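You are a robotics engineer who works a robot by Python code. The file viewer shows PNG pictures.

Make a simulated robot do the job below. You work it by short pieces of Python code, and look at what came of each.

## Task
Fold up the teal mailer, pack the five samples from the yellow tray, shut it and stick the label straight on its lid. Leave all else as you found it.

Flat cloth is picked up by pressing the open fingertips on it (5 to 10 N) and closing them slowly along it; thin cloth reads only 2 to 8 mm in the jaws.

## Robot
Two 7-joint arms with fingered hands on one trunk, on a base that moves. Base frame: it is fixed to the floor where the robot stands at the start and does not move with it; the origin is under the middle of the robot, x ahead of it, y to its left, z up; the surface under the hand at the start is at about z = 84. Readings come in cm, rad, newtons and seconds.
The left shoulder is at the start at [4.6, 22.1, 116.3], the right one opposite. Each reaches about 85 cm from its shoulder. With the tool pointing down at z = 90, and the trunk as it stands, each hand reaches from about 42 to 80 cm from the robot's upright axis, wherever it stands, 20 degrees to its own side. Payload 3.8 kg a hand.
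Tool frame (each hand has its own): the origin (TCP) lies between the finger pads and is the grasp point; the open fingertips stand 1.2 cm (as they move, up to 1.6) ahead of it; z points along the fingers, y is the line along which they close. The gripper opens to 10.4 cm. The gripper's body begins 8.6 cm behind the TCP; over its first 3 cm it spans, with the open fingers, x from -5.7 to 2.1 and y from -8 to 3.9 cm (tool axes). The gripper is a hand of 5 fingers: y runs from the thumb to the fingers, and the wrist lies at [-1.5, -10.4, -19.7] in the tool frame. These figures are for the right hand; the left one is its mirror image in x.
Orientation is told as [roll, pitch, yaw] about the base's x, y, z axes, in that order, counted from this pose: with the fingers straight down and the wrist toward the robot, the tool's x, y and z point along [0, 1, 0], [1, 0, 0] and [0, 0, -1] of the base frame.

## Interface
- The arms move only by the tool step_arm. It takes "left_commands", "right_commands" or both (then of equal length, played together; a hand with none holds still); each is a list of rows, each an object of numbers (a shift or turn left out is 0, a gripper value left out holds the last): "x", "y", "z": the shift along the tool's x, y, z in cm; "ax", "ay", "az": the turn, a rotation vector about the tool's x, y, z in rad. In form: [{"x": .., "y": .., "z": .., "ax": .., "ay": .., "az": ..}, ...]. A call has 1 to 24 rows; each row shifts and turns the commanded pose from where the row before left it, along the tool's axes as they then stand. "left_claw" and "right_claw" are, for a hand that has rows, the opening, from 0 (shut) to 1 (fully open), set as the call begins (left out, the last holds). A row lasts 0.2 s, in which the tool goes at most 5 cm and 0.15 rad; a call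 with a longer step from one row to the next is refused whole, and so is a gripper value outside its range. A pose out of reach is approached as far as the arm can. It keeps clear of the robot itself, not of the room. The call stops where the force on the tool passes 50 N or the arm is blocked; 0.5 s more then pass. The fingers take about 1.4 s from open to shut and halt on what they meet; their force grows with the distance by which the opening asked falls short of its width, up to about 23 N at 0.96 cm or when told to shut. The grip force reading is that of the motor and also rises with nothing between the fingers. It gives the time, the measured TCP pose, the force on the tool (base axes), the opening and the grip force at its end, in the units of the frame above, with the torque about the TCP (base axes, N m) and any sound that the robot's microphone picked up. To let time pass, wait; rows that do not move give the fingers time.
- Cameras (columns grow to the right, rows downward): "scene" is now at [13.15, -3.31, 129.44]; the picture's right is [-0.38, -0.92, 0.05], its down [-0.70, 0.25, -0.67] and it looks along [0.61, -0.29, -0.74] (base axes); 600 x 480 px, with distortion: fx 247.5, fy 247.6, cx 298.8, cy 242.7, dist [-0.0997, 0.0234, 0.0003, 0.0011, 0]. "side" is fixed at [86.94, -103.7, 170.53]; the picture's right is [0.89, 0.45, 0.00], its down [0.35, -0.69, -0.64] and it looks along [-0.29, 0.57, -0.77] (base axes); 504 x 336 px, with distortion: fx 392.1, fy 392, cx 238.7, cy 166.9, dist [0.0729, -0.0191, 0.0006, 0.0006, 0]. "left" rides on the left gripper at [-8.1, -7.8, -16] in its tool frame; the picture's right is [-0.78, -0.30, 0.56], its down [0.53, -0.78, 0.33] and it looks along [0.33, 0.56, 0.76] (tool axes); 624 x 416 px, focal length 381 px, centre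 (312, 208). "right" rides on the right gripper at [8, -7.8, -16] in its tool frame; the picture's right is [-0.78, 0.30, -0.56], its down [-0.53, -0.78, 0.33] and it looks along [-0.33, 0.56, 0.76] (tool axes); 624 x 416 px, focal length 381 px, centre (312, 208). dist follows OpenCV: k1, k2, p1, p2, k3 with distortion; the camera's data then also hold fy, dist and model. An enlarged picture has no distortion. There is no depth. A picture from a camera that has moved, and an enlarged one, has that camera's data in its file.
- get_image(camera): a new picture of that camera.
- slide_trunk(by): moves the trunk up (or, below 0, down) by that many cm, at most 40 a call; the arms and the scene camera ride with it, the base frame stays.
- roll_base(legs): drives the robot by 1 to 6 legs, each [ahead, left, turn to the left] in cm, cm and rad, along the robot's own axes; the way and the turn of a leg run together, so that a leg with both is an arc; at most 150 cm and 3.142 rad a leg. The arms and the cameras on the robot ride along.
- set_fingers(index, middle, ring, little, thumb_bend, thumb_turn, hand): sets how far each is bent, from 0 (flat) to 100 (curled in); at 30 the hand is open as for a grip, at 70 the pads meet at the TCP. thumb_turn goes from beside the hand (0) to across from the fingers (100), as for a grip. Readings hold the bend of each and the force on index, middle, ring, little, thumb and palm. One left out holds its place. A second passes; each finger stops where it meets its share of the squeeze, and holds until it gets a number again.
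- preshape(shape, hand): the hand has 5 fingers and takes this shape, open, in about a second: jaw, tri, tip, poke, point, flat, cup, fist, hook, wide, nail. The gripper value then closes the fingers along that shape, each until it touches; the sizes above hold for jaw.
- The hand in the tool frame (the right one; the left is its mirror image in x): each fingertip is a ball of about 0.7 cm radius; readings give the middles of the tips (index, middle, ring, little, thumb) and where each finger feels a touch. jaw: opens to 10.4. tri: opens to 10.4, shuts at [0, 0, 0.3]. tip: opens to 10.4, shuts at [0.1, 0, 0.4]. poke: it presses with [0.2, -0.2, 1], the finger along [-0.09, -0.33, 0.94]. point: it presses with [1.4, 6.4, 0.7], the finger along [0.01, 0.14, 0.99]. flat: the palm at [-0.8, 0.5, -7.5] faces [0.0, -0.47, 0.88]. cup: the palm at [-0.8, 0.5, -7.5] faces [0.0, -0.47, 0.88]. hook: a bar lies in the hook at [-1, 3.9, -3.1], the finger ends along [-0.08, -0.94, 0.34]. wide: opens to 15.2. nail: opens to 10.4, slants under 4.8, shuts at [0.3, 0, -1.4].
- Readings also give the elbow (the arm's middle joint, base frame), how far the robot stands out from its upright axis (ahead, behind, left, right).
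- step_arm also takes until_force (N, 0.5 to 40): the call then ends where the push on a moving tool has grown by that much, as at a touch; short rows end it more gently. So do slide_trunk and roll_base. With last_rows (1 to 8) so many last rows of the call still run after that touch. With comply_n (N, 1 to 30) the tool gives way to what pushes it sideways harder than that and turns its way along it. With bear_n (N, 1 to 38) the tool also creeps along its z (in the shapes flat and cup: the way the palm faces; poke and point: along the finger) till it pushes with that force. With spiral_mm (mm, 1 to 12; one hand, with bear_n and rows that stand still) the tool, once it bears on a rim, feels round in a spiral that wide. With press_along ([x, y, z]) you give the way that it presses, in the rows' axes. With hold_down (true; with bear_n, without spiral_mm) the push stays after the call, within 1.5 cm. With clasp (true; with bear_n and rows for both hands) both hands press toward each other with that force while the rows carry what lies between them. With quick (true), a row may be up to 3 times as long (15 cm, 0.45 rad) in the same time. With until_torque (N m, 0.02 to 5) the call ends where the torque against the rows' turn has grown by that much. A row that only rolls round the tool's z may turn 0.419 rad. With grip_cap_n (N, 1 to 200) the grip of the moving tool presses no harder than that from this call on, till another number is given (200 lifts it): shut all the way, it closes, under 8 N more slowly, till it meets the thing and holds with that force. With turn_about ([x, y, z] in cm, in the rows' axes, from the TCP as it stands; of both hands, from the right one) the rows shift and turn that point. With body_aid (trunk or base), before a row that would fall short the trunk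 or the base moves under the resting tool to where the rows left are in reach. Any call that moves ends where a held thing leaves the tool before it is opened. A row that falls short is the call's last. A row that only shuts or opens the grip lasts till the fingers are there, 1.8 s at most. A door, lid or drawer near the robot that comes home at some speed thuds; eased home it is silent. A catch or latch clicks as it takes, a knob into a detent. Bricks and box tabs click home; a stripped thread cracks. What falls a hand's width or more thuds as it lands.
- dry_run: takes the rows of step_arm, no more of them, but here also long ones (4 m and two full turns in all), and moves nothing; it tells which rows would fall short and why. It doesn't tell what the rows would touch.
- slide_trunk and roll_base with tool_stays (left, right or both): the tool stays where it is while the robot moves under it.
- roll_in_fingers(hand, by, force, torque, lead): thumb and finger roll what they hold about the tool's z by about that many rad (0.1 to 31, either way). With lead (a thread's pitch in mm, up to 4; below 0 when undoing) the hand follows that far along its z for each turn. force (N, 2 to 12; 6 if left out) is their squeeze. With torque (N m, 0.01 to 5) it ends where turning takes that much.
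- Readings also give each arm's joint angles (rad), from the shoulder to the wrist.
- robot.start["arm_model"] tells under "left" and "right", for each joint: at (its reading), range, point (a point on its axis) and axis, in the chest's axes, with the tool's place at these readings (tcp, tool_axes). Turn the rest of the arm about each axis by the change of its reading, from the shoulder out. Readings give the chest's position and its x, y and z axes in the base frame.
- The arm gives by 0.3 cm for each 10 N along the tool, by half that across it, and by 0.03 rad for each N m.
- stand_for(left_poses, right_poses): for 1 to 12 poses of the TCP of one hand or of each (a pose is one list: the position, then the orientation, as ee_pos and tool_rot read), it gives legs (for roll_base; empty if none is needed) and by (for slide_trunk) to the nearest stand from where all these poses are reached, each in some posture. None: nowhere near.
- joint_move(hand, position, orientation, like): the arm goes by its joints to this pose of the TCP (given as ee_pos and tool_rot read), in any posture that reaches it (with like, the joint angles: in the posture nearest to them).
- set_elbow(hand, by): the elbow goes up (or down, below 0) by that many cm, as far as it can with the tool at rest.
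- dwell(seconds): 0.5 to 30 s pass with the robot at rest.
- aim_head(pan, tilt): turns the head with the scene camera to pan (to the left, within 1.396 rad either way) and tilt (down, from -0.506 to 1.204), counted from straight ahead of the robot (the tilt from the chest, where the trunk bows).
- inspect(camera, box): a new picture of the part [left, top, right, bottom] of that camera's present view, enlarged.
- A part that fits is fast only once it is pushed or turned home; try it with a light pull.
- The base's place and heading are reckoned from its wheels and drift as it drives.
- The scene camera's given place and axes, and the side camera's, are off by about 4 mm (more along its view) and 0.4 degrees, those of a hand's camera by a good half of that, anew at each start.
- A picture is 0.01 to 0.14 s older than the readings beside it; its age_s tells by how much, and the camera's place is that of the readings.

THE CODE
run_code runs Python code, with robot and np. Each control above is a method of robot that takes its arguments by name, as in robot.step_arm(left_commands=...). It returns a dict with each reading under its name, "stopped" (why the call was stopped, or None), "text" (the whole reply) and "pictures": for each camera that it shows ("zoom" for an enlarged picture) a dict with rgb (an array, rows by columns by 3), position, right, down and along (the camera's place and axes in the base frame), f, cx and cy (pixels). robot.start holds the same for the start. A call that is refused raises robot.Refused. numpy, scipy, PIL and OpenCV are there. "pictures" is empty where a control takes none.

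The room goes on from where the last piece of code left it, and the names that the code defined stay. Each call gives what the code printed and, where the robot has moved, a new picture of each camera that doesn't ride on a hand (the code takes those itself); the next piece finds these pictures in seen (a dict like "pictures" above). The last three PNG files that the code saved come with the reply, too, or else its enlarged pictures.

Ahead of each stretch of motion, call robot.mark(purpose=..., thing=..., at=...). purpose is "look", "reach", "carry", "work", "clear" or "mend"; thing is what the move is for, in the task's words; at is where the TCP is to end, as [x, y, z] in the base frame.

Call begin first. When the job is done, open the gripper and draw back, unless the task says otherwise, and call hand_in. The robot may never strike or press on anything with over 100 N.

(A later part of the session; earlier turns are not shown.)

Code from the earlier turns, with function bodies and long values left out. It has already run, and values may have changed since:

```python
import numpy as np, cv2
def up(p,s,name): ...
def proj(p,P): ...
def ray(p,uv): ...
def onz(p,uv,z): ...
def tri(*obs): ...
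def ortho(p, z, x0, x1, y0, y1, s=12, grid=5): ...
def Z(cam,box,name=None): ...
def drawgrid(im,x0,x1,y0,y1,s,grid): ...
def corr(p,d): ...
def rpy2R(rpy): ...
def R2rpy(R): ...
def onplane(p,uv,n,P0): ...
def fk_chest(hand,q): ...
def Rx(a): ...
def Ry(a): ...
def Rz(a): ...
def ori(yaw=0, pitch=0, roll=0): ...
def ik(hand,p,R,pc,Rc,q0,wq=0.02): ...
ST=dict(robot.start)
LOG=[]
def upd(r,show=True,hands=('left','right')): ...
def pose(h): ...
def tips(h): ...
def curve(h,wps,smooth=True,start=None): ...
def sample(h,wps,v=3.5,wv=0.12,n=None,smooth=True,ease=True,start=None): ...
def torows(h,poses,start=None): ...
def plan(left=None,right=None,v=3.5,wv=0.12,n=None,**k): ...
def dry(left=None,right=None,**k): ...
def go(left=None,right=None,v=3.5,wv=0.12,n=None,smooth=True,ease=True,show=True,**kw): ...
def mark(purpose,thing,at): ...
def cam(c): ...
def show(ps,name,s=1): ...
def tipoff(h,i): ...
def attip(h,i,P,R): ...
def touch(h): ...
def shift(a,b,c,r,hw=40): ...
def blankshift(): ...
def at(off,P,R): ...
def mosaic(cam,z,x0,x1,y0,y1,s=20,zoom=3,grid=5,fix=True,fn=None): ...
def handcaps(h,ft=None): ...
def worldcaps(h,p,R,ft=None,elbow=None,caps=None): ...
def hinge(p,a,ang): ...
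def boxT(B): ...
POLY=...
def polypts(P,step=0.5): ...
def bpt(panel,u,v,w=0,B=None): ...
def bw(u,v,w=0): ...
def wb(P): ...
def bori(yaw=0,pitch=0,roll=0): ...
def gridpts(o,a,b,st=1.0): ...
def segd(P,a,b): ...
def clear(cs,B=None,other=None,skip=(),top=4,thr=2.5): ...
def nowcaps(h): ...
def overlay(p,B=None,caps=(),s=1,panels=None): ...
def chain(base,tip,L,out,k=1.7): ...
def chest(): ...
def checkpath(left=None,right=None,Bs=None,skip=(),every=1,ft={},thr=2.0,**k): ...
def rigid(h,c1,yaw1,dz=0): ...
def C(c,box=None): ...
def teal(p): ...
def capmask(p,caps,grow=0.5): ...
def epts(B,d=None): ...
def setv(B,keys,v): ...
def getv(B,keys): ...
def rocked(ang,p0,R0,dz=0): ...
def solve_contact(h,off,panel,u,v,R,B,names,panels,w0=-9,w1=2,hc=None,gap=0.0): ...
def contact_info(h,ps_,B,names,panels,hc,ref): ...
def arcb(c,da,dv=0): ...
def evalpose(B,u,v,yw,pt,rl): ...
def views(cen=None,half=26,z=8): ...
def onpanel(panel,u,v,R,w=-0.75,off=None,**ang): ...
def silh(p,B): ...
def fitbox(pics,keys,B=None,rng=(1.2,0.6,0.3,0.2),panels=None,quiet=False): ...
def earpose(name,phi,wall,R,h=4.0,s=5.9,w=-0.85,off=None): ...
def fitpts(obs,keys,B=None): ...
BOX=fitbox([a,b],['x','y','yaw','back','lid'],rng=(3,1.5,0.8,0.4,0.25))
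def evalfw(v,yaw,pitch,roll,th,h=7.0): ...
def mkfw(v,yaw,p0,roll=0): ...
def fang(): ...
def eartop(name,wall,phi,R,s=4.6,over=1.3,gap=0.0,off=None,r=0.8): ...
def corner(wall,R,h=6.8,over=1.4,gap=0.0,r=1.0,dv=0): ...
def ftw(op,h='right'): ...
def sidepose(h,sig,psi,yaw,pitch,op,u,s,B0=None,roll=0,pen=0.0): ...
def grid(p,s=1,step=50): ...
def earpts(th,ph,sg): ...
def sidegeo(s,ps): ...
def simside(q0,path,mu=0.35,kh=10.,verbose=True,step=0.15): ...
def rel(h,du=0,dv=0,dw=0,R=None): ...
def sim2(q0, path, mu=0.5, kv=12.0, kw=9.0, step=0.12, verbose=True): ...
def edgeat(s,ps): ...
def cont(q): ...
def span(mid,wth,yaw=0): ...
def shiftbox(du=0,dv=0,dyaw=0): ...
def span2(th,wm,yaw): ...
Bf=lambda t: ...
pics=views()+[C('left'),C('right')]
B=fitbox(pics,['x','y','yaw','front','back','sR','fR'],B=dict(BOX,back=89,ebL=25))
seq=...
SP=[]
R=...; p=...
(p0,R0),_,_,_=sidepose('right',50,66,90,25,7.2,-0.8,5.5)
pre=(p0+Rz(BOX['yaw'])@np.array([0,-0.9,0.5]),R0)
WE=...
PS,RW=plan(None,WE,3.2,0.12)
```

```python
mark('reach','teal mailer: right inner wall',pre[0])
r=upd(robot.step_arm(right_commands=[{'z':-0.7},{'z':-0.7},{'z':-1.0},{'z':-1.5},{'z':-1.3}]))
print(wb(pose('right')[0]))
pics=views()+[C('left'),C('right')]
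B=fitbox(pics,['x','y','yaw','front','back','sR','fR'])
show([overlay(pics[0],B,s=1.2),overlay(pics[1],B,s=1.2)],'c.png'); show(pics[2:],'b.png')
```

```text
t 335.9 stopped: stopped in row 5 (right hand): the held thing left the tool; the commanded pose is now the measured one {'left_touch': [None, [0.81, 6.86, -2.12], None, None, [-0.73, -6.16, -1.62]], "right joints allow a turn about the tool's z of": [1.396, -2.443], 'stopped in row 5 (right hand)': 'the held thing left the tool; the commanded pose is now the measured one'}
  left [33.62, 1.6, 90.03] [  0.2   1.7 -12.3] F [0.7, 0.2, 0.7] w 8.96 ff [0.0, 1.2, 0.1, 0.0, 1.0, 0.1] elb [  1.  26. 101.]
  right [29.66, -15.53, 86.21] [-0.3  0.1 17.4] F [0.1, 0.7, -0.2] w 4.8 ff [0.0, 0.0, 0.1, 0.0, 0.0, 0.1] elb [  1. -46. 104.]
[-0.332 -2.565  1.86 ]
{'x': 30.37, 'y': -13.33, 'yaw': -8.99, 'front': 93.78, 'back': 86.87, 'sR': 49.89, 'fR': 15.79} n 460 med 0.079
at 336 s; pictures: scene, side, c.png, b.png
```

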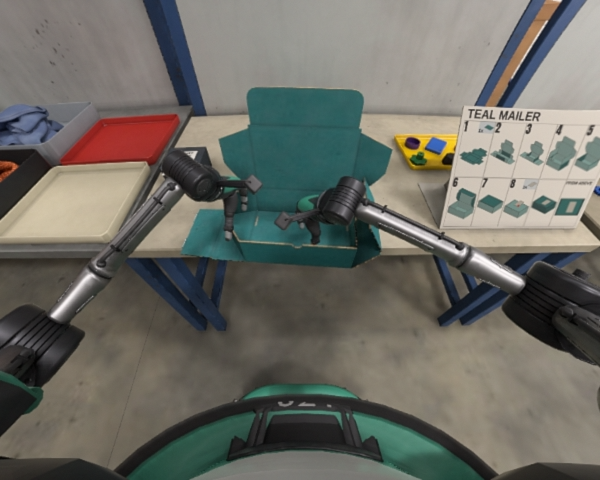

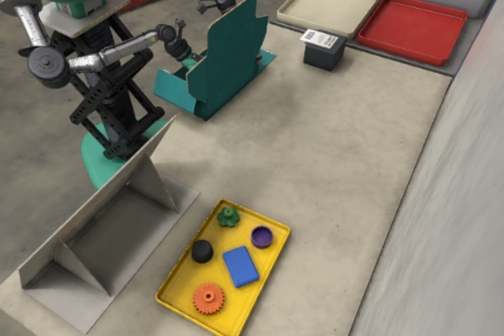

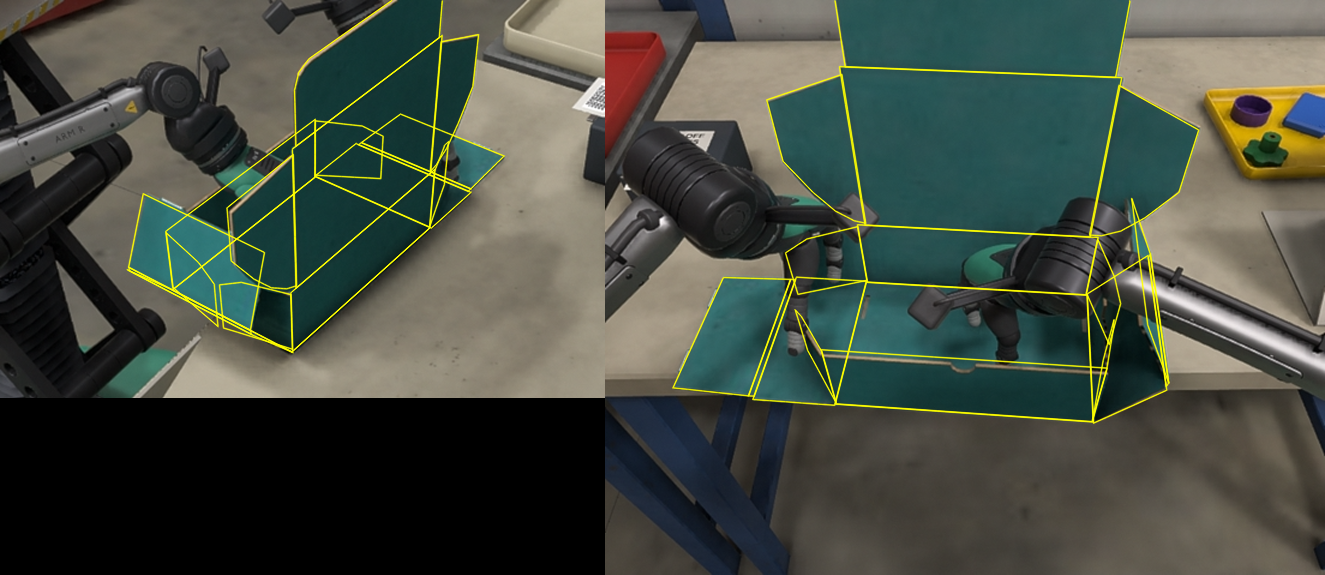

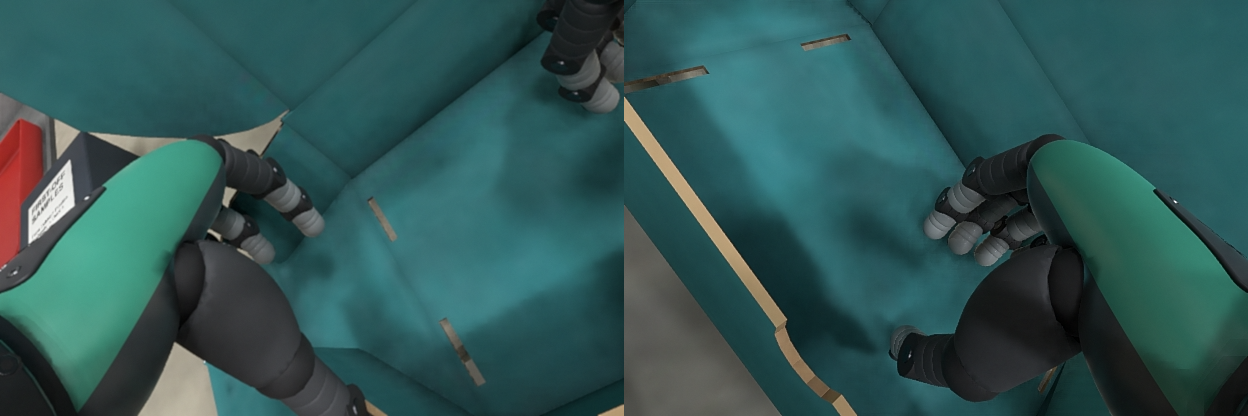

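```python
BOX.update({k:B[k] for k in('c','yaw','back','sR','fR')})
(p0,R0),_,_,_=sidepose('right',50,66,90,25,7.2,-0.8,5.5)
pre=(p0+Rz(BOX['yaw'])@np.array([0,-0.9,0.5]),R0)
WE=[(bw(-0.5,-3.2,6),bori(30)),(bw(-1.2,-3.8,12),bori(48,3)),(bw(-1.9,-8,17.3),bori(72,5)),(bw(-1.9,-17.2,17),bori(88,15)),pre]
checkpath(right=WE,v=3.2,thr=1.2,ft={'right':ftw(7.2)},skip=('base','table'))
r=go(right=WE,v=3.2,right_claw=0.47)
print(wb(pose('right')[0]),[wb(t).round(1) for t in tips('right')])
pics=views()+[C('left'),C('right')]
B=fitbox(pics,['x','y','yaw','front','back','sR','fR'])
show([overlay(pics[0],B,s=1.2),overlay(pics[1],B,s=1.2)],'c.png'); show(pics[2:],'b.png')
```

```text
0 right [(2.4, 'cam', 'other:cam')]
13 right [(1.0, 'f1c', 'iR')]
14 right [(1.1, 'f1c', 'iR')]
t 339.5 stopped: None {'left_touch': [None, [0.62, 6.39, -2.06], None, None, [-0.67, -6.09, -1.65]], "right joints allow a turn about the tool's z of": [1.047, -2.094]}
  right [25.2, -34.21, 95.68] [ -0.2 -25.1  81.1] F [0.4, 0.7, 0.6] w 6.79 ff [0.0, 0.1, 0.0, 0.0, 0.0, 0.0] elb [ -9. -57. 109.]
[ -1.847 -21.431  11.33 ] [array([ -2.4, -17.3,  12.8]), array([ -0.8, -17.5,  12.8]), array([  0.9, -17.6,  13.3]), array([  2.4, -18. ,  14.4]), array([ -1.8, -25.2,   9.2])]
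{'x': 30.35, 'y': -13.78, 'yaw': -6.85, 'front': 95.74, 'back': 86.9, 'sR': 49.78, 'fR': 15.75} n 637 med 0.064
at 340 s; pictures: scene, side, c.png, b.png
```

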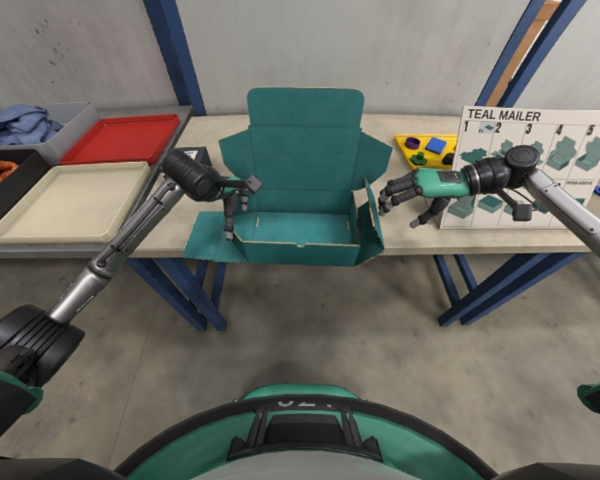

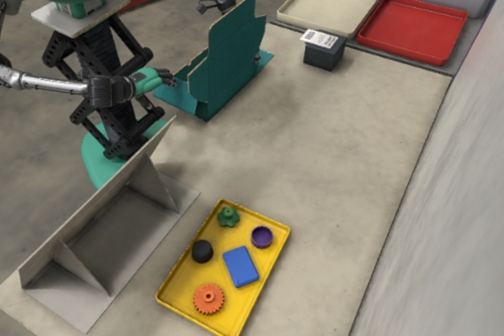

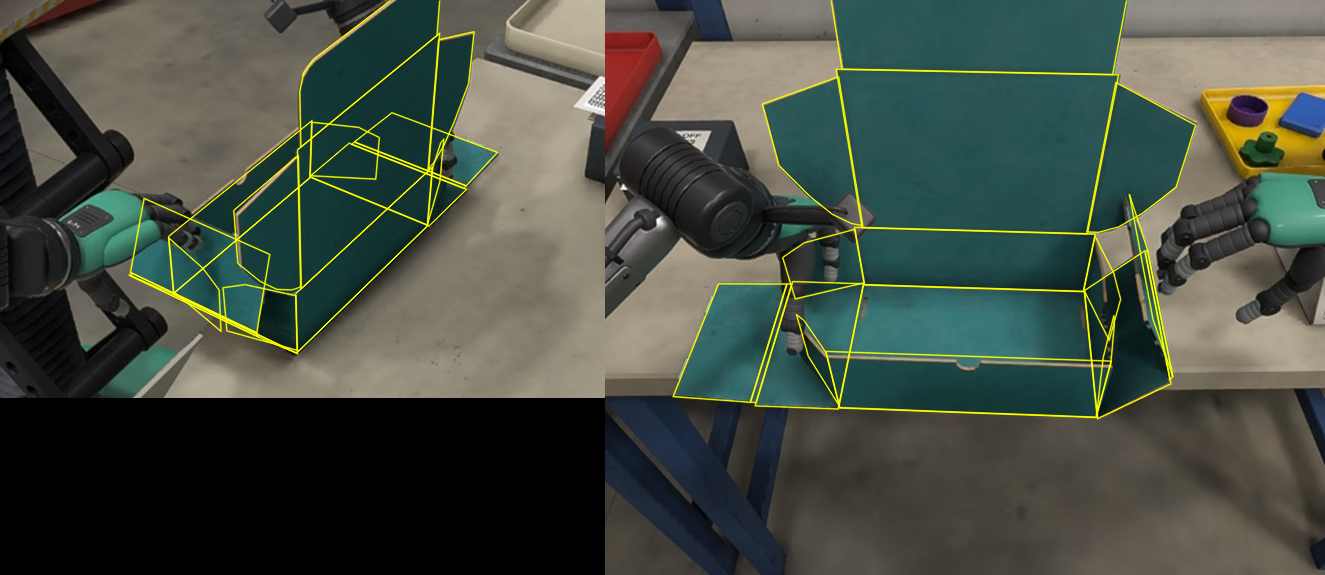

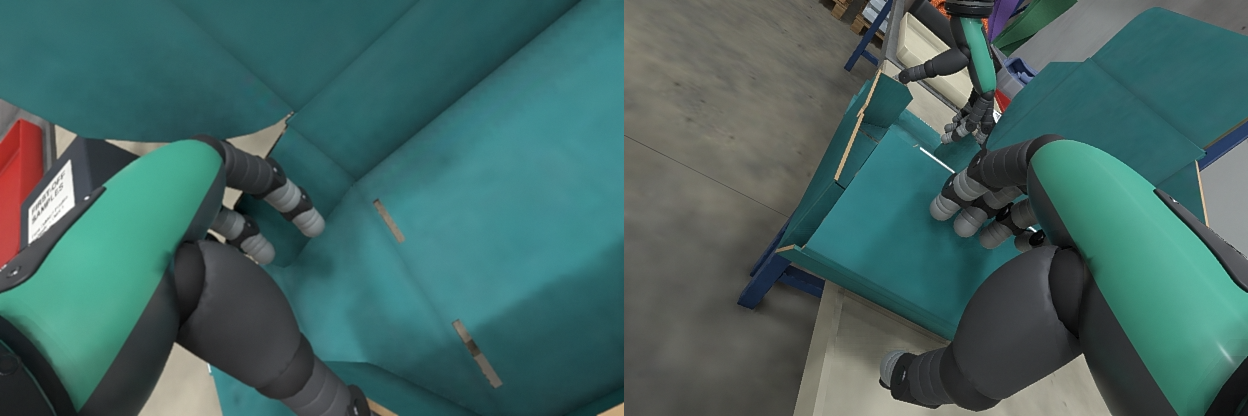

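```python
BOX.update({k:B[k] for k in('c','yaw','back','sR','fR')}); BOX['front']=92
seq=[(55,68,90,24,6.8,-0.8,5.6),(70,84,90,18,6.8,-0.8,5.5),(82,100,90,12,6.8,-0.8,5.3)]
WS=[sidepose('right',*a)[0] for a in seq]
mark('work','teal mailer: fold right side wall up and over',WS[-1][0])
r=go(right=WS,v=1.1)
p,R=pose('right'); print([None if t is None else wb(p+R@np.array(t)).round(2) for t in ST['right_touch']], ST['left_force'],ST['left_finger forces'])
pics=views()+[C('left'),C('right')]
B=fitbox(pics,['x','y','yaw','front','back','sR','fR'],B=dict(BOX,sR=82,pR=50,iR=50,efR=85,ebR=85))
show([overlay(pics[0],B,s=1.2),overlay(pics[1],B,s=1.2)],'c.png'); show(pics[2:],'b.png')
```

```text
t 342.2 stopped: None {'left_touch': [None, [0.66, 6.35, -2.12], None, None, [-0.78, -5.99, -1.48]], 'right_touch': [None, [-0.89, 4.34, 1.14], None, None, None], "right joints allow a turn about the tool's z of": [3.491, -2.269]}
  right [26.75, -25.98, 93.33] [  0.1 -12.   83.1] F [-0.4, -0.6, 0.6] w 6.89 ff [0.0, 0.8, 0.0, 0.0, 0.1, 0.1] elb [ -3. -53. 108.]
  off target right [-0.25 -0.23  0.01]
[None, array([-1.23, -8.06,  8.77]), None, None, None] [0.4, 0.7, 0.7] [0.0, 1.0, 0.1, 0.0, 0.7, 0.0]
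{'x': 30.29, 'y': -13.89, 'yaw': -6.58, 'front': 95.9, 'back': 87.19, 'sR': 83.51, 'fR': 16.33} n 560 med 0.057
at 342 s; pictures: scene, side, c.png, b.png
```

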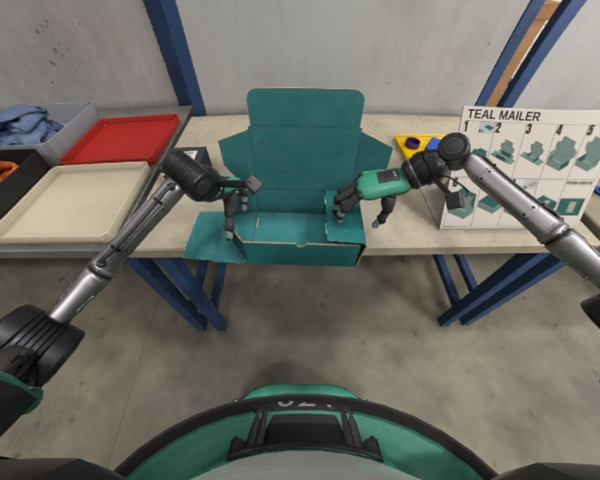

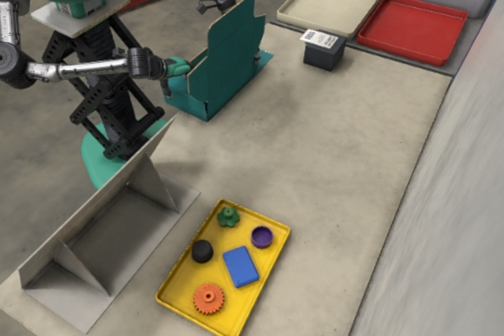

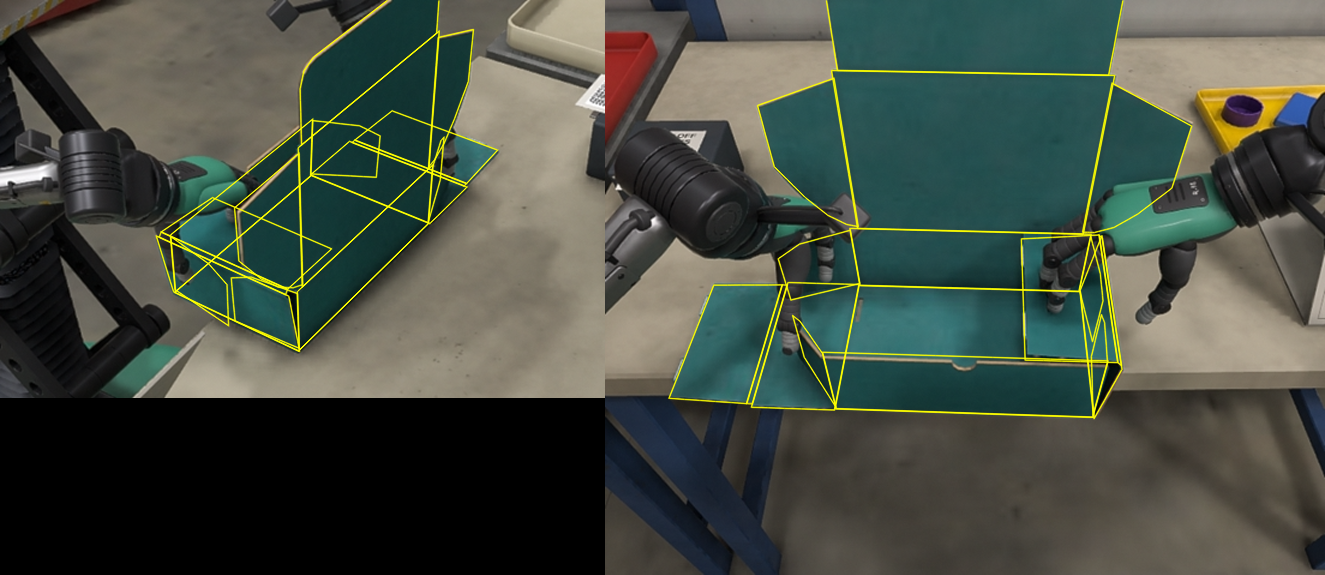

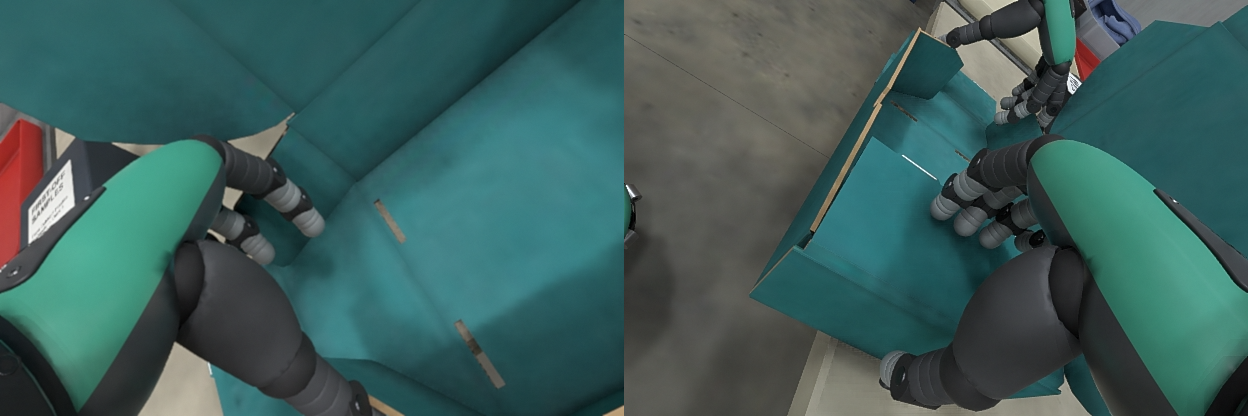

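```python
BOX.update({k:B[k] for k in('c','yaw','back','sR','fR','pR','iR','efR','ebR')})
z1=C('right',[110,110,350,310]); p=C('scene'); uv=proj(p,bw(0,-10,8)); z2=C('scene',[uv[0]-48,uv[1]-38,uv[0]+48,uv[1]+39])
show([z1,z2],'c.png',s=1.3)
```

```text
at 342 s; pictures: c.png
```

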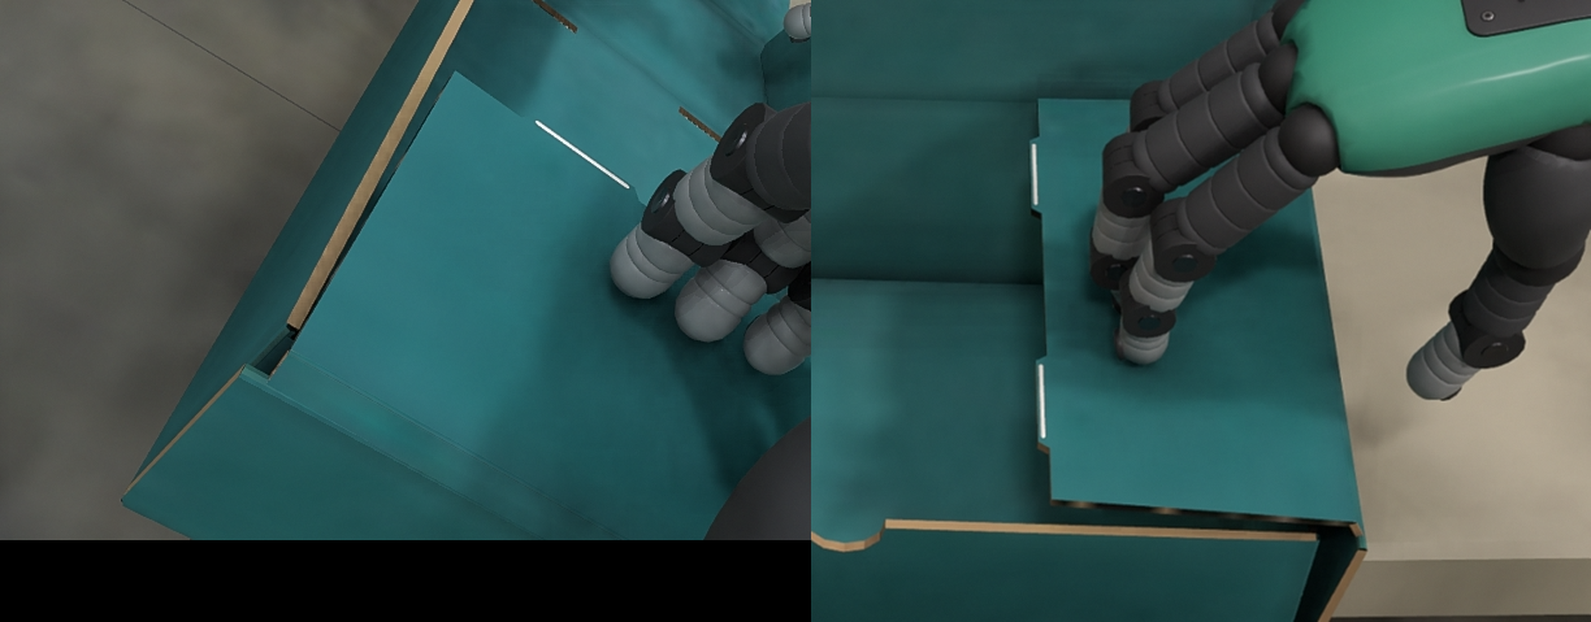

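```python
a1=sidepose('right',86,106,90,10,5.2,-0.8,5.2)[0]; a2=sidepose('right',89,120,90,5,5.0,-0.8,5.1)[0]
for p,R in(a1,a2): print(wb(p).round(2),wb(p+R@ftw(5.0)[1]).round(2),wb(p+R@ftw(5.0)[4]).round(2))
r=go(right=[a1,a2],v=1.0,right_claw=0.325,ease=False)
def rep(h):
    p,R=pose(h); print(h,'tcp',wb(p).round(2),'touch',[None if t is None else wb(p+R@np.array(t)).round(2).tolist() for t in (ST.get(h+'_touch') or [])], 'F',ST[h+'_force'],ST[h+'_finger forces'])
rep('right'); rep('left')
if not r['stopped'] and np.linalg.norm(ST['right_force'])<6:
    a3=sidepose('right',90,132,90,2,4.0,-0.8,5.1)[0]; a4=sidepose('right',90,142,90,1,4.0,-0.8,5.2)[0]
    r=go(right=[a3,a4],v=0.9,right_claw=0.258,ease=False)
    rep('right'); rep('left')
pics=views()+[C('left'),C('right')]
B=fitbox(pics,['x','y','yaw','front','back','sR','fR'],B=dict(BOX,sR=89,pR=71,iR=71,efR=90,ebR=90))
show([overlay(pics[0],B,s=1.2),overlay(pics[1],B,s=1.2)],'c.png'); show(pics[2:],'b.png')
```

```text
[ -1.9  -10.93   8.35] [-0.8  -7.71  8.51] [ -1.9  -14.13   7.53]
[ -1.9 -10.7   7.1] [-0.8  -7.48  6.98] [ -1.9  -13.97   6.56]
t 343.5 stopped: None {'left_touch': [None, [0.77, 6.27, -2.11], None, None, [-0.73, -6.1, -1.55]], 'right_touch': [[0.67, 2.49, 1.0], None, None, None, [0.11, -1.8, 0.26]], "right joints allow a turn about the tool's z of": [3.491, -2.269]}
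  right [27.35, -24.44, 91.46] [-0.1 -5.1 83. ] F [-0.3, -2.9, 2.4] w 4.16 ff [1.5, 0.3, 0.0, 0.1, 4.0, 0.0] elb [ -1. -52. 108.]
right tcp [ -1.71 -10.81   7.11] touch [[-2.36, -8.24, 6.33], None, None, None, [-1.83, -12.58, 6.69]] F [-0.3, -2.9, 2.4] [1.5, 0.3, 0.0, 0.1, 4.0, 0.0]
left tcp [ 1.58 15.86  5.48] touch [None, [7.95, 15.99, 7.4], None, None, [-4.52, 15.72, 7.21]] F [1.7, 3.6, 0.3] [0.0, 2.0, 0.1, 0.0, 1.3, 0.0]
t 344.6 stopped: None {'left_touch': [None, [0.76, 6.24, -2.09], None, None, [-0.72, -6.08, -1.61]], 'right_touch': [[0.55, 1.87, 0.76], None, [-2.76, 1.59, 0.35], None, [-0.03, -2.01, 0.31]], "right joints allow a turn about the tool's z of": [3.491, -2.269]}
  right [27.2, -24.4, 89.81] [-0.1 -0.8 83.9] F [0.7, -1.6, 2.4] w 3.6 ff [1.1, 0.1, 0.8, 0.0, 1.9, 0.1] elb [ -1. -52. 108.]
right tcp [ -1.86 -10.79   5.46] touch [[-2.43, -8.92, 4.73], None, [0.88, -9.17, 5.14], None, [-1.82, -12.8, 5.12]] F [0.7, -1.6, 2.4] [1.1, 0.1, 0.8, 0.0, 1.9, 0.1]
left tcp [ 1.56 15.86  5.47] touch [None, [7.9, 15.99, 7.37], None, None, [-4.51, 15.72, 7.26]] F [0.6, 1.5, 1.2] [0.0, 1.6, 0.2, 0.0, 1.1, 0.1]
{'x': 30.3, 'y': -13.9, 'yaw': -6.52, 'front': 95.59, 'back': 87.02, 'sR': 91.95, 'fR': 21.78} n 547 med 0.123
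at 345 s; pictures: scene, side, c.png, b.png
```

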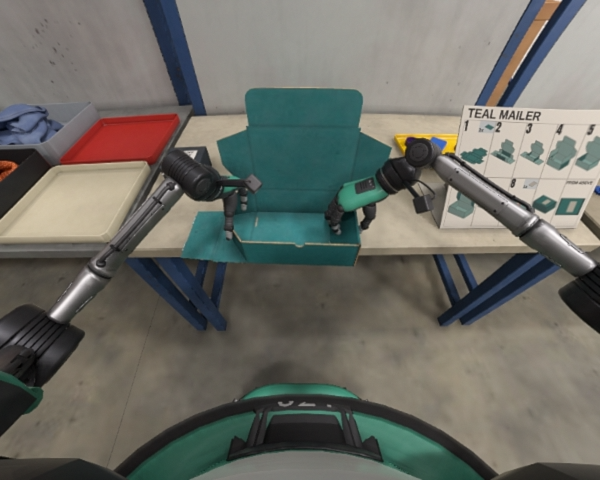

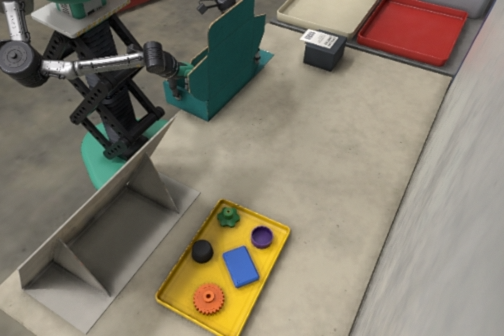

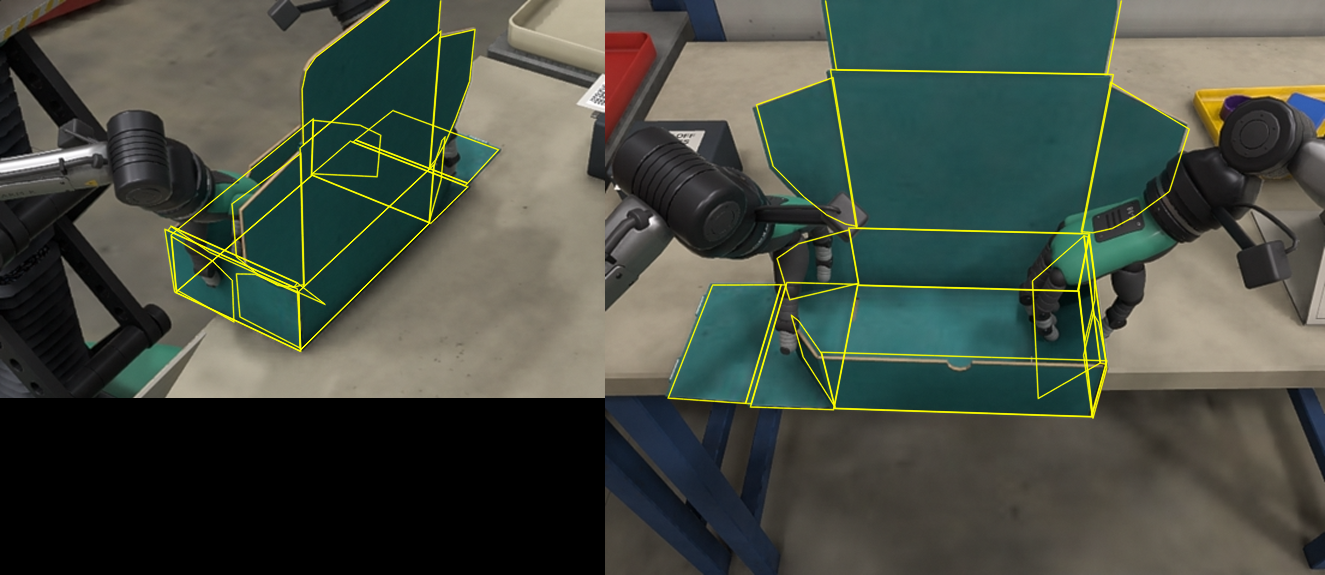

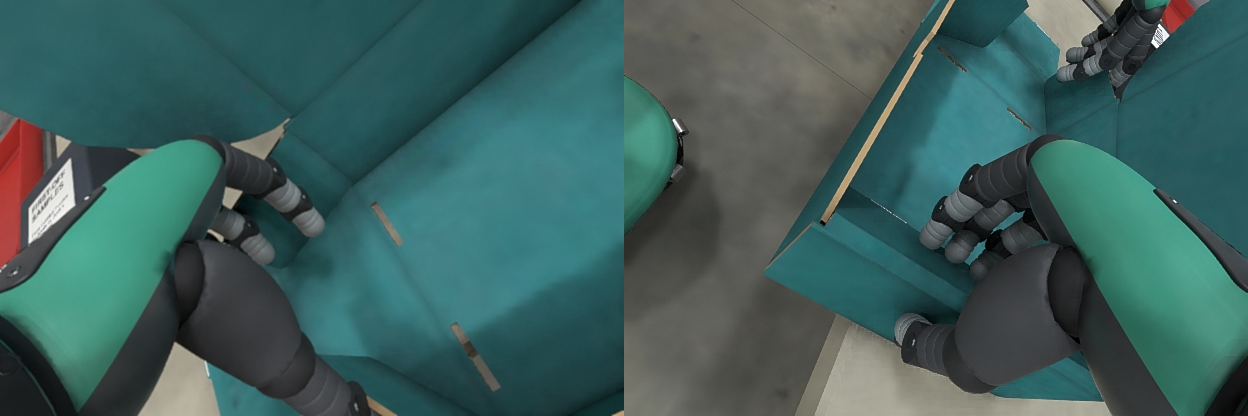

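```python
BOX.update({k:B[k] for k in('c','yaw','back')}); BOX.update(sR=90,pR=75,iR=75,efR=90,ebR=90,front=90)
r=go(right=[(bw(-1.9,-11.5,4.2),bori(90,0))],n=3,right_claw=0.165,ease=False); rep('right'); print(r.get('sound'),[k for k in r if 'sound' in k or 'hear' in k])
if not r['stopped'] and np.linalg.norm(ST['right_force'])<10:
    r=go(right=[(bw(-1.9,-12.35,3.3),bori(90,0))],n=3,right_claw=0.0,ease=False,grip_cap_n=200); rep('right')
print(r['text'][-600:])
pics=views()+[C('left'),C('right')]
show([overlay(pics[0],BOX,s=1.2),pics[1]],'c.png'); show(pics[2:],'b.png')
```

```text
t 345.8 stopped: None {'left_touch': [None, [0.84, 6.34, -2.12], None, None, [-0.67, -6.12, -1.57]], 'right_touch': [[0.62, 0.7, 0.26], None, None, None, [0.09, -0.65, -0.06]], "right joints allow a turn about the tool's z of": [2.443, -2.269]}
  right [26.99, -25.44, 88.59] [ 0.3  0.  83.3] F [-0.6, -6.3, 6.1] w 2.36 ff [2.3, 0.1, 0.0, 0.1, 9.0, 0.0] elb [ -1. -52. 108.]
  off target right [-0.11 -0.33  0.04]
right tcp [ -1.98 -11.84   4.24] touch [[-2.59, -11.14, 3.98], None, None, None, [-2.07, -12.49, 4.3]] F [-0.6, -6.3, 6.1] [2.3, 0.1, 0.0, 0.1, 9.0, 0.0]
None []
t 347.0 stopped: None {'left_touch': [None, [0.87, 6.31, -2.09], [3.06, 5.01, -1.86], None, [-0.65, -6.12, -1.6]], 'right_touch': [[0.54, 0.61, 0.16], [-1.08, 0.54, 0.23], None, None, [0.09, -0.32, 0.13]], "right joints allow a turn about the tool's z of": [2.443, -2.269]}
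  right [27.09, -25.68, 88.21] [-0.1 -0.3 83.3] F [-3.4, -5.2, 15.0] w 1.64 ff [8.8, 2.7, 0.3, 0.0, 18.8, 0.1] elb [ -2. -52. 107.]
  off target right [0.08 0.28 0.56]
right tcp [ -1.85 -12.07   3.86] touch [[-2.39, -11.45, 3.7], [-0.77, -11.53, 3.63], None, None, [-1.94, -12.38, 3.73]] F [-3.4, -5.2, 15.0] [8.8, 2.7, 0.3, 0.0, 18.8, 0.1]
 -0.06], [-4.22, 1.27, -1.24], [0.14, -0.74, -0.02]]
right_touch: [[0.54, 0.61, 0.16], [-1.08, 0.54, 0.23], -, -, [0.09, -0.32, 0.13]]
right_joint angles: [0.918, 0.761, -0.97, 1.578, 1.592, -1.218, -0.963]
right_elbow: [-1.77, -51.92, 107.34]
right joints allow a turn about the tool's z of: [2.443, -2.269]
trunk travel left (down, up): [-29.0, 16.6]
robot x, y, heading: [-19.86, -9.66, -0.074]
stands out: [60.6, 37.8, 45.3, 48.4]
chest position: [-20.73, -9.92, 121.88]
chest axes: [[0.9945, -0.0755, -0.0732], [0.0757, 0.9971, 0.0002], [0.0729, -0.0057, 0.9973]]
head pan, tilt: [-0.002, 0.848]
at 347 s; pictures: scene, side, c.png, b.png
```

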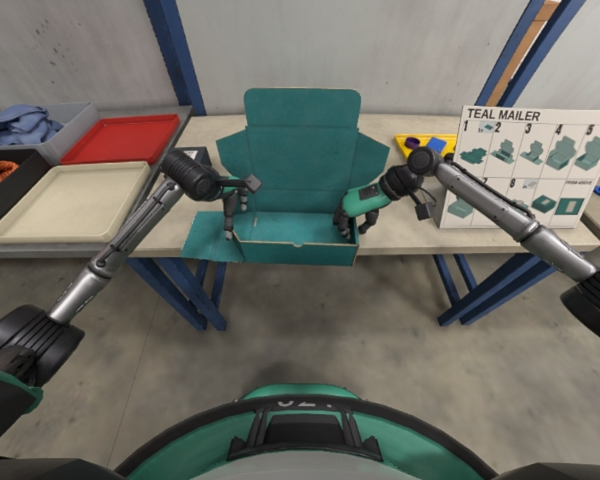

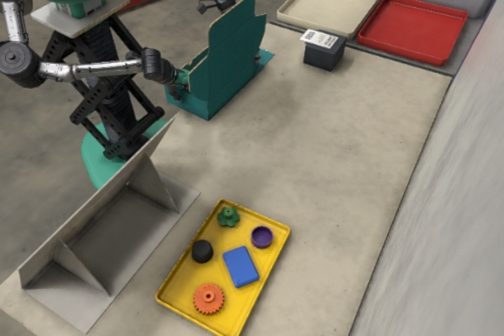

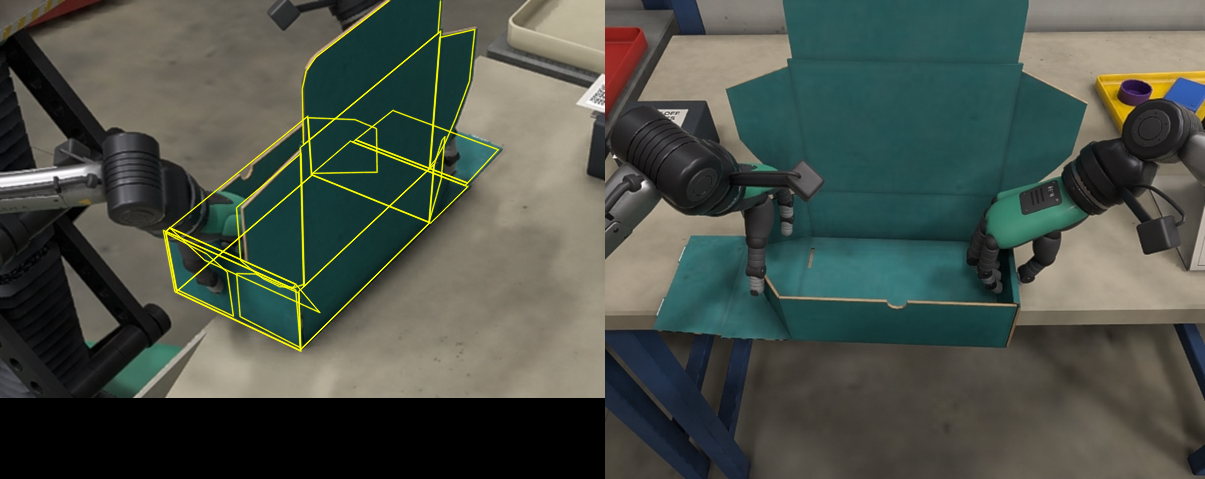

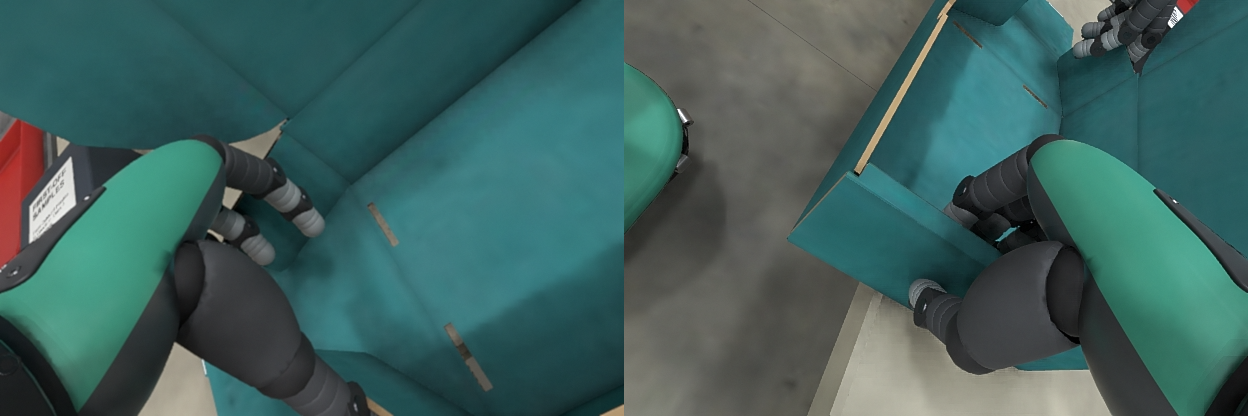

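```python
for l in LOG[-2:]: print([ln for ln in l['text'].split('\n') if any(w in ln.lower() for w in('sound','click','hear','micro'))])
print(r['text'][:900])
pics=views()+[C('left'),C('right')]
B=fitbox(pics,['x','y','yaw','back','sR'],B=dict(BOX,pR=88,iR=88))
p=C('scene'); uv=proj(p,bw(0,-11,3)); z2=C('scene',[uv[0]-45,uv[1]-38,uv[0]+45,uv[1]+34])
z1=C('right',[130,120,400,345])
show([z1,z2],'c.png',s=1.3)
```

```text
[]
[]
clock: 347.0
left_ee_pos: [33.48, 1.75, 89.82]
left_tool_rot: [0.005, 0.029, -0.209]
left_force: [0.9, 4.4, -0.4]
left_moment: [-0.08, 0.07, 0.14]
left_gripper_width: 8.72
left_grasp_force: 2.4
left_shape: fingers
left_bend: [52.0, 24.0, 53.0, 52.0, 15.0, 96.0]
left_finger forces: [0.0, 3.2, 0.6, 0.1, 1.1, 0.0]
left_fingertips: [[-0.65, 3.17, 0.41], [1.21, 6.97, 0.34], [2.77, 2.97, 0.01], [4.19, 3.31, -1.24], [-0.05, -7.09, -0.34]]
left_touch: [-, [0.87, 6.31, -2.09], [3.06, 5.01, -1.86], -, [-0.65, -6.12, -1.6]]
left_joint angles: [0.592, 0.613, -0.611, 1.874, 0.492, -1.381, 0.557]
left_elbow: [0.34, 26.26, 100.91]
right_ee_pos: [27.09, -25.68, 88.21]
right_tool_rot: [-0.001, -0.005, 1.454]
right_force: [-3.4, -5.2, 15.0]
right_moment: [-0.02, 0.02, 0.01]
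right_gripper_width: 1.64
right_grasp_force: 23.6
right_shape: wide
right_bend: [70.0, 69.0, 67.0, 67.0, 65.0, 100.0]
right_finger fo
{'x': 30.5, 'y': -13.31, 'yaw': -6.78, 'back': 87.81, 'sR': 89.83} n 497 med 0.091
at 347 s; pictures: c.png
```

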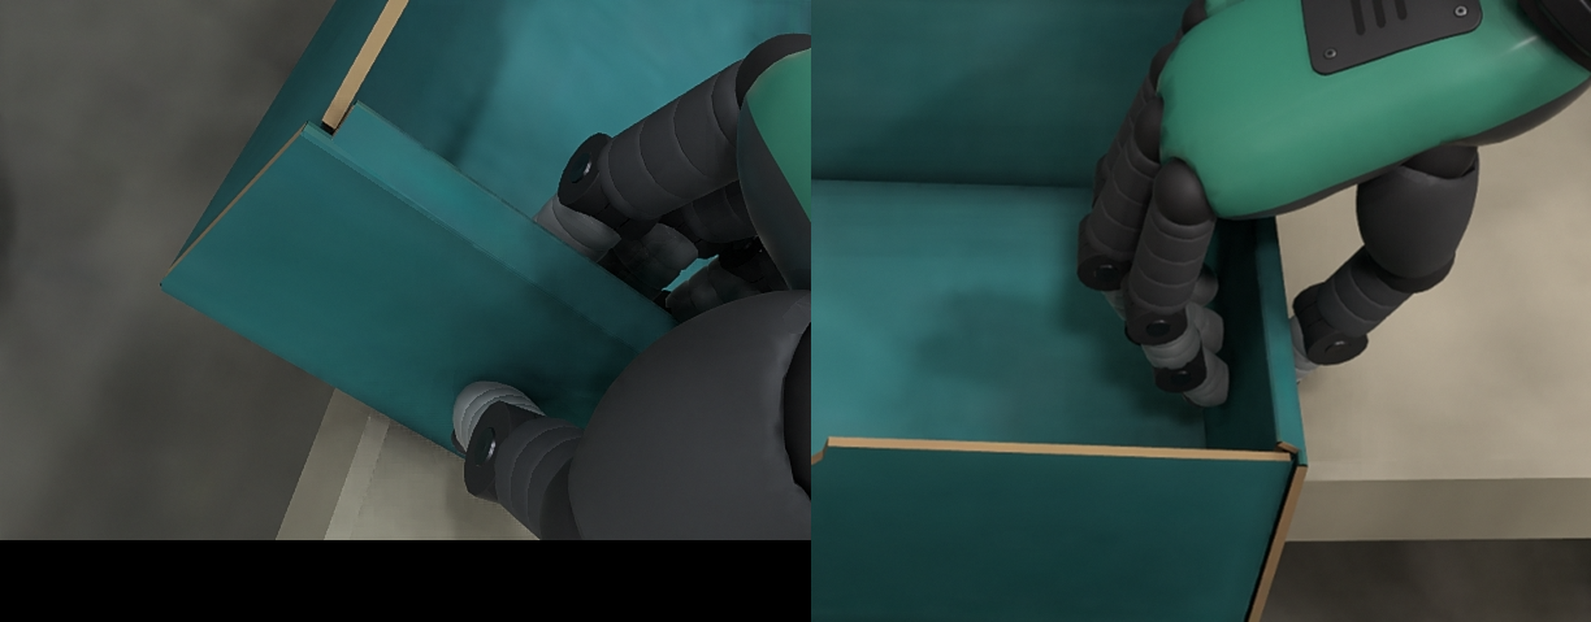

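```python
BOX.update({k:B[k] for k in('c','yaw','back')}); BOX.update(pR=88,iR=88)
mark('work','teal mailer: lock right tabs',pose('right')[0])
r=upd(robot.step_arm(right_commands=[{'z':-0.3,'y':-0.1},{'z':-0.3,'y':-0.1},{},{}])); rep('right')
print([ln for ln in r['text'].split('\n') if any(w in ln.lower() for w in('sound','click','hear','micro'))])
p=C('scene'); uv=proj(p,bw(0,-11,3)); z2=C('scene',[uv[0]-45,uv[1]-38,uv[0]+45,uv[1]+34])
z1=C('right',[130,120,400,345])
show([z1,z2],'c.png',s=1.3)
```

```text
t 348.0 stopped: None {'left_mean force': [0.39, 3.23, 0.66], 'left_touch': [None, [0.8, 6.23, -2.03], [3.12, 5.05, -1.84], None, [-0.73, -6.11, -1.65]], 'right_mean force': [-0.75, -1.38, 5.24], 'right_touch': [[0.58, 0.51, 0.38], [-1.09, 0.56, 0.27], [-2.66, 0.59, -0.03], None, [0.14, -0.35, -0.04]], "right joints allow a turn about the tool's z of": [2.443, -2.269]}
  left [33.59, 1.65, 89.85] [  0.3   1.7 -12.1] F [1.9, 3.6, 0.7] w 8.71 ff [0.0, 2.6, 0.4, 0.0, 1.1, 0.0] elb [  0.  26. 101.]
  right [27.05, -25.74, 88.33] [-0.3 -0.2 83.5] F [-1.7, -0.7, 5.4] w 1.28 ff [10.0, 4.4, 1.5, 0.1, 17.4, 0.0] elb [ -2. -52. 108.]
right tcp [ -1.96 -12.75   3.98] touch [[-2.54, -12.24, 3.6], [-0.87, -12.18, 3.72], [0.7, -12.15, 4.03], None, [-2.1, -13.1, 4.02]] F [-1.7, -0.7, 5.4] [10.0, 4.4, 1.5, 0.1, 17.4, 0.0]
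[]
at 348 s; pictures: scene, side, c.png
```

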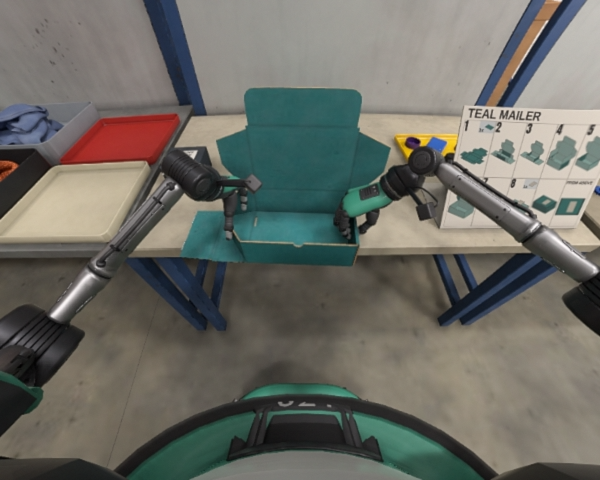

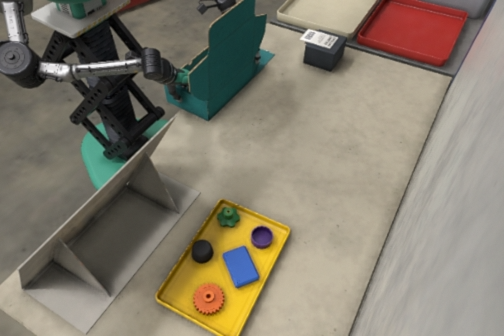

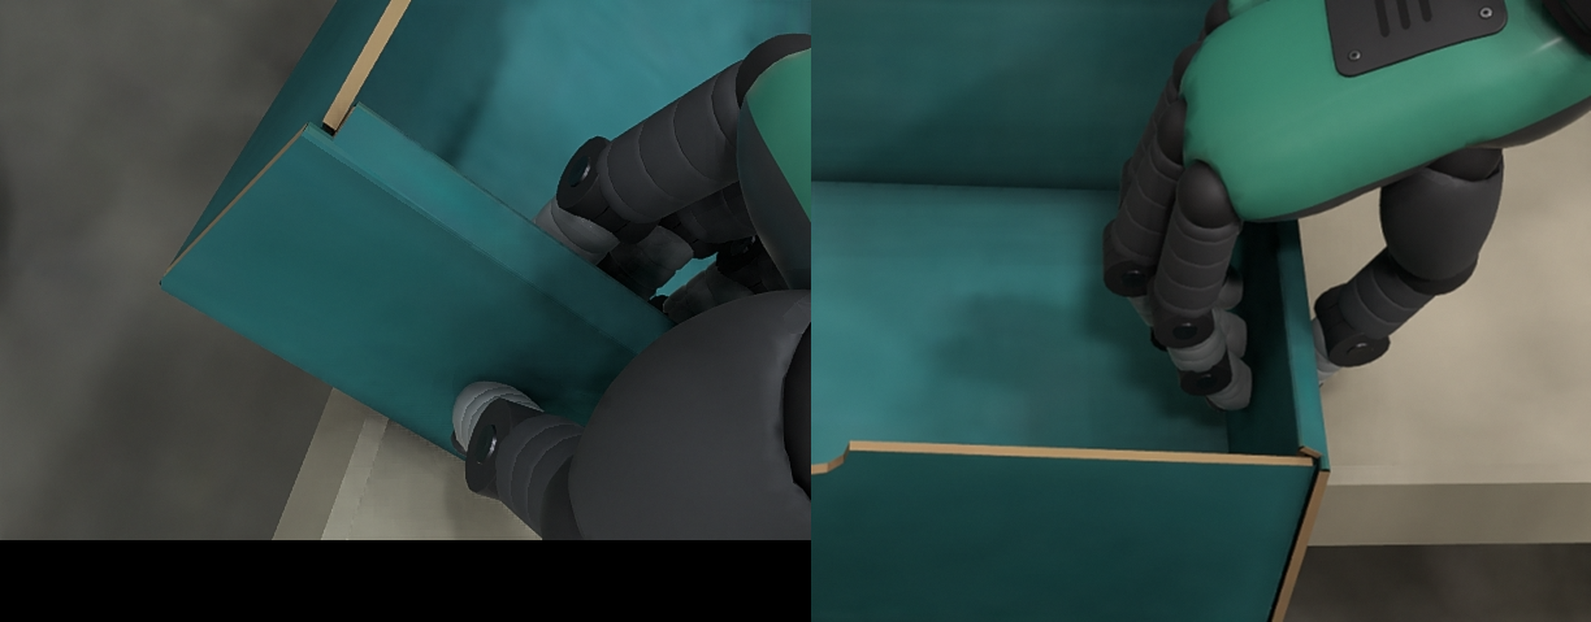

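```python
p,R=pose('right'); b=wb(p)
tgt=(bw(b[0],b[1]+0.05,2.3),bori(90,15))
print(clear(worldcaps('right',*tgt,caps=handcaps('right')),dict(BOX,pR=65,iR=115),thr=1.0,top=8))
r=go(right=[tgt],n=5,grip_cap_n=6,right_claw=0.0); rep('right')
def snd(r): print('SOUND',[ln for ln in r['text'].split('\n') if any(w in ln.lower() for w in('sound','click','hear','micro'))])
snd(r)
p=C('scene'); uv=proj(p,bw(0,-11,3)); z2=C('scene',[uv[0]-45,uv[1]-38,uv[0]+45,uv[1]+34])
z1=C('right',[130,120,400,345])
show([z1,z2],'c.png',s=1.3)
```

```text
[(-0.5, 'f3a', 'iR'), (-0.5, 'f3a', 'pR'), (-0.3, 'thc', 'sR'), (-0.2, 'thc', 'efR'), (0.0, 'f3c', 'ebR')]
t 349.5 stopped: None {'left_touch': [None, [0.82, 6.27, -2.1], [3.09, 4.98, -1.78], None, [-0.76, -6.1, -1.59]], 'right_touch': [[0.64, 0.41, 0.26], [-1.06, 0.34, 0.05], [-2.68, 0.48, -0.16], [-4.88, 1.81, -5.38], [-0.02, -0.69, 0.29]], "right joints allow a turn about the tool's z of": [2.793, -2.094]}
  right [27.2, -25.65, 86.74] [ -0.2 -14.6  83.7] F [0.1, 0.7, 8.7] w 1.29 ff [1.0, 0.8, 0.4, 5.2, 6.1, 0.1] elb [ -4. -52. 106.]
right tcp [ -1.82 -12.64   2.39] touch [[-2.47, -12.19, 2.24], [-0.77, -12.29, 2.43], [0.85, -12.2, 2.68], [3.03, -12.21, 8.07], [-1.8, -13.24, 1.94]] F [0.1, 0.7, 8.7] [1.0, 0.8, 0.4, 5.2, 6.1, 0.1]
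SOUND []
at 350 s; pictures: scene, side, c.png
```

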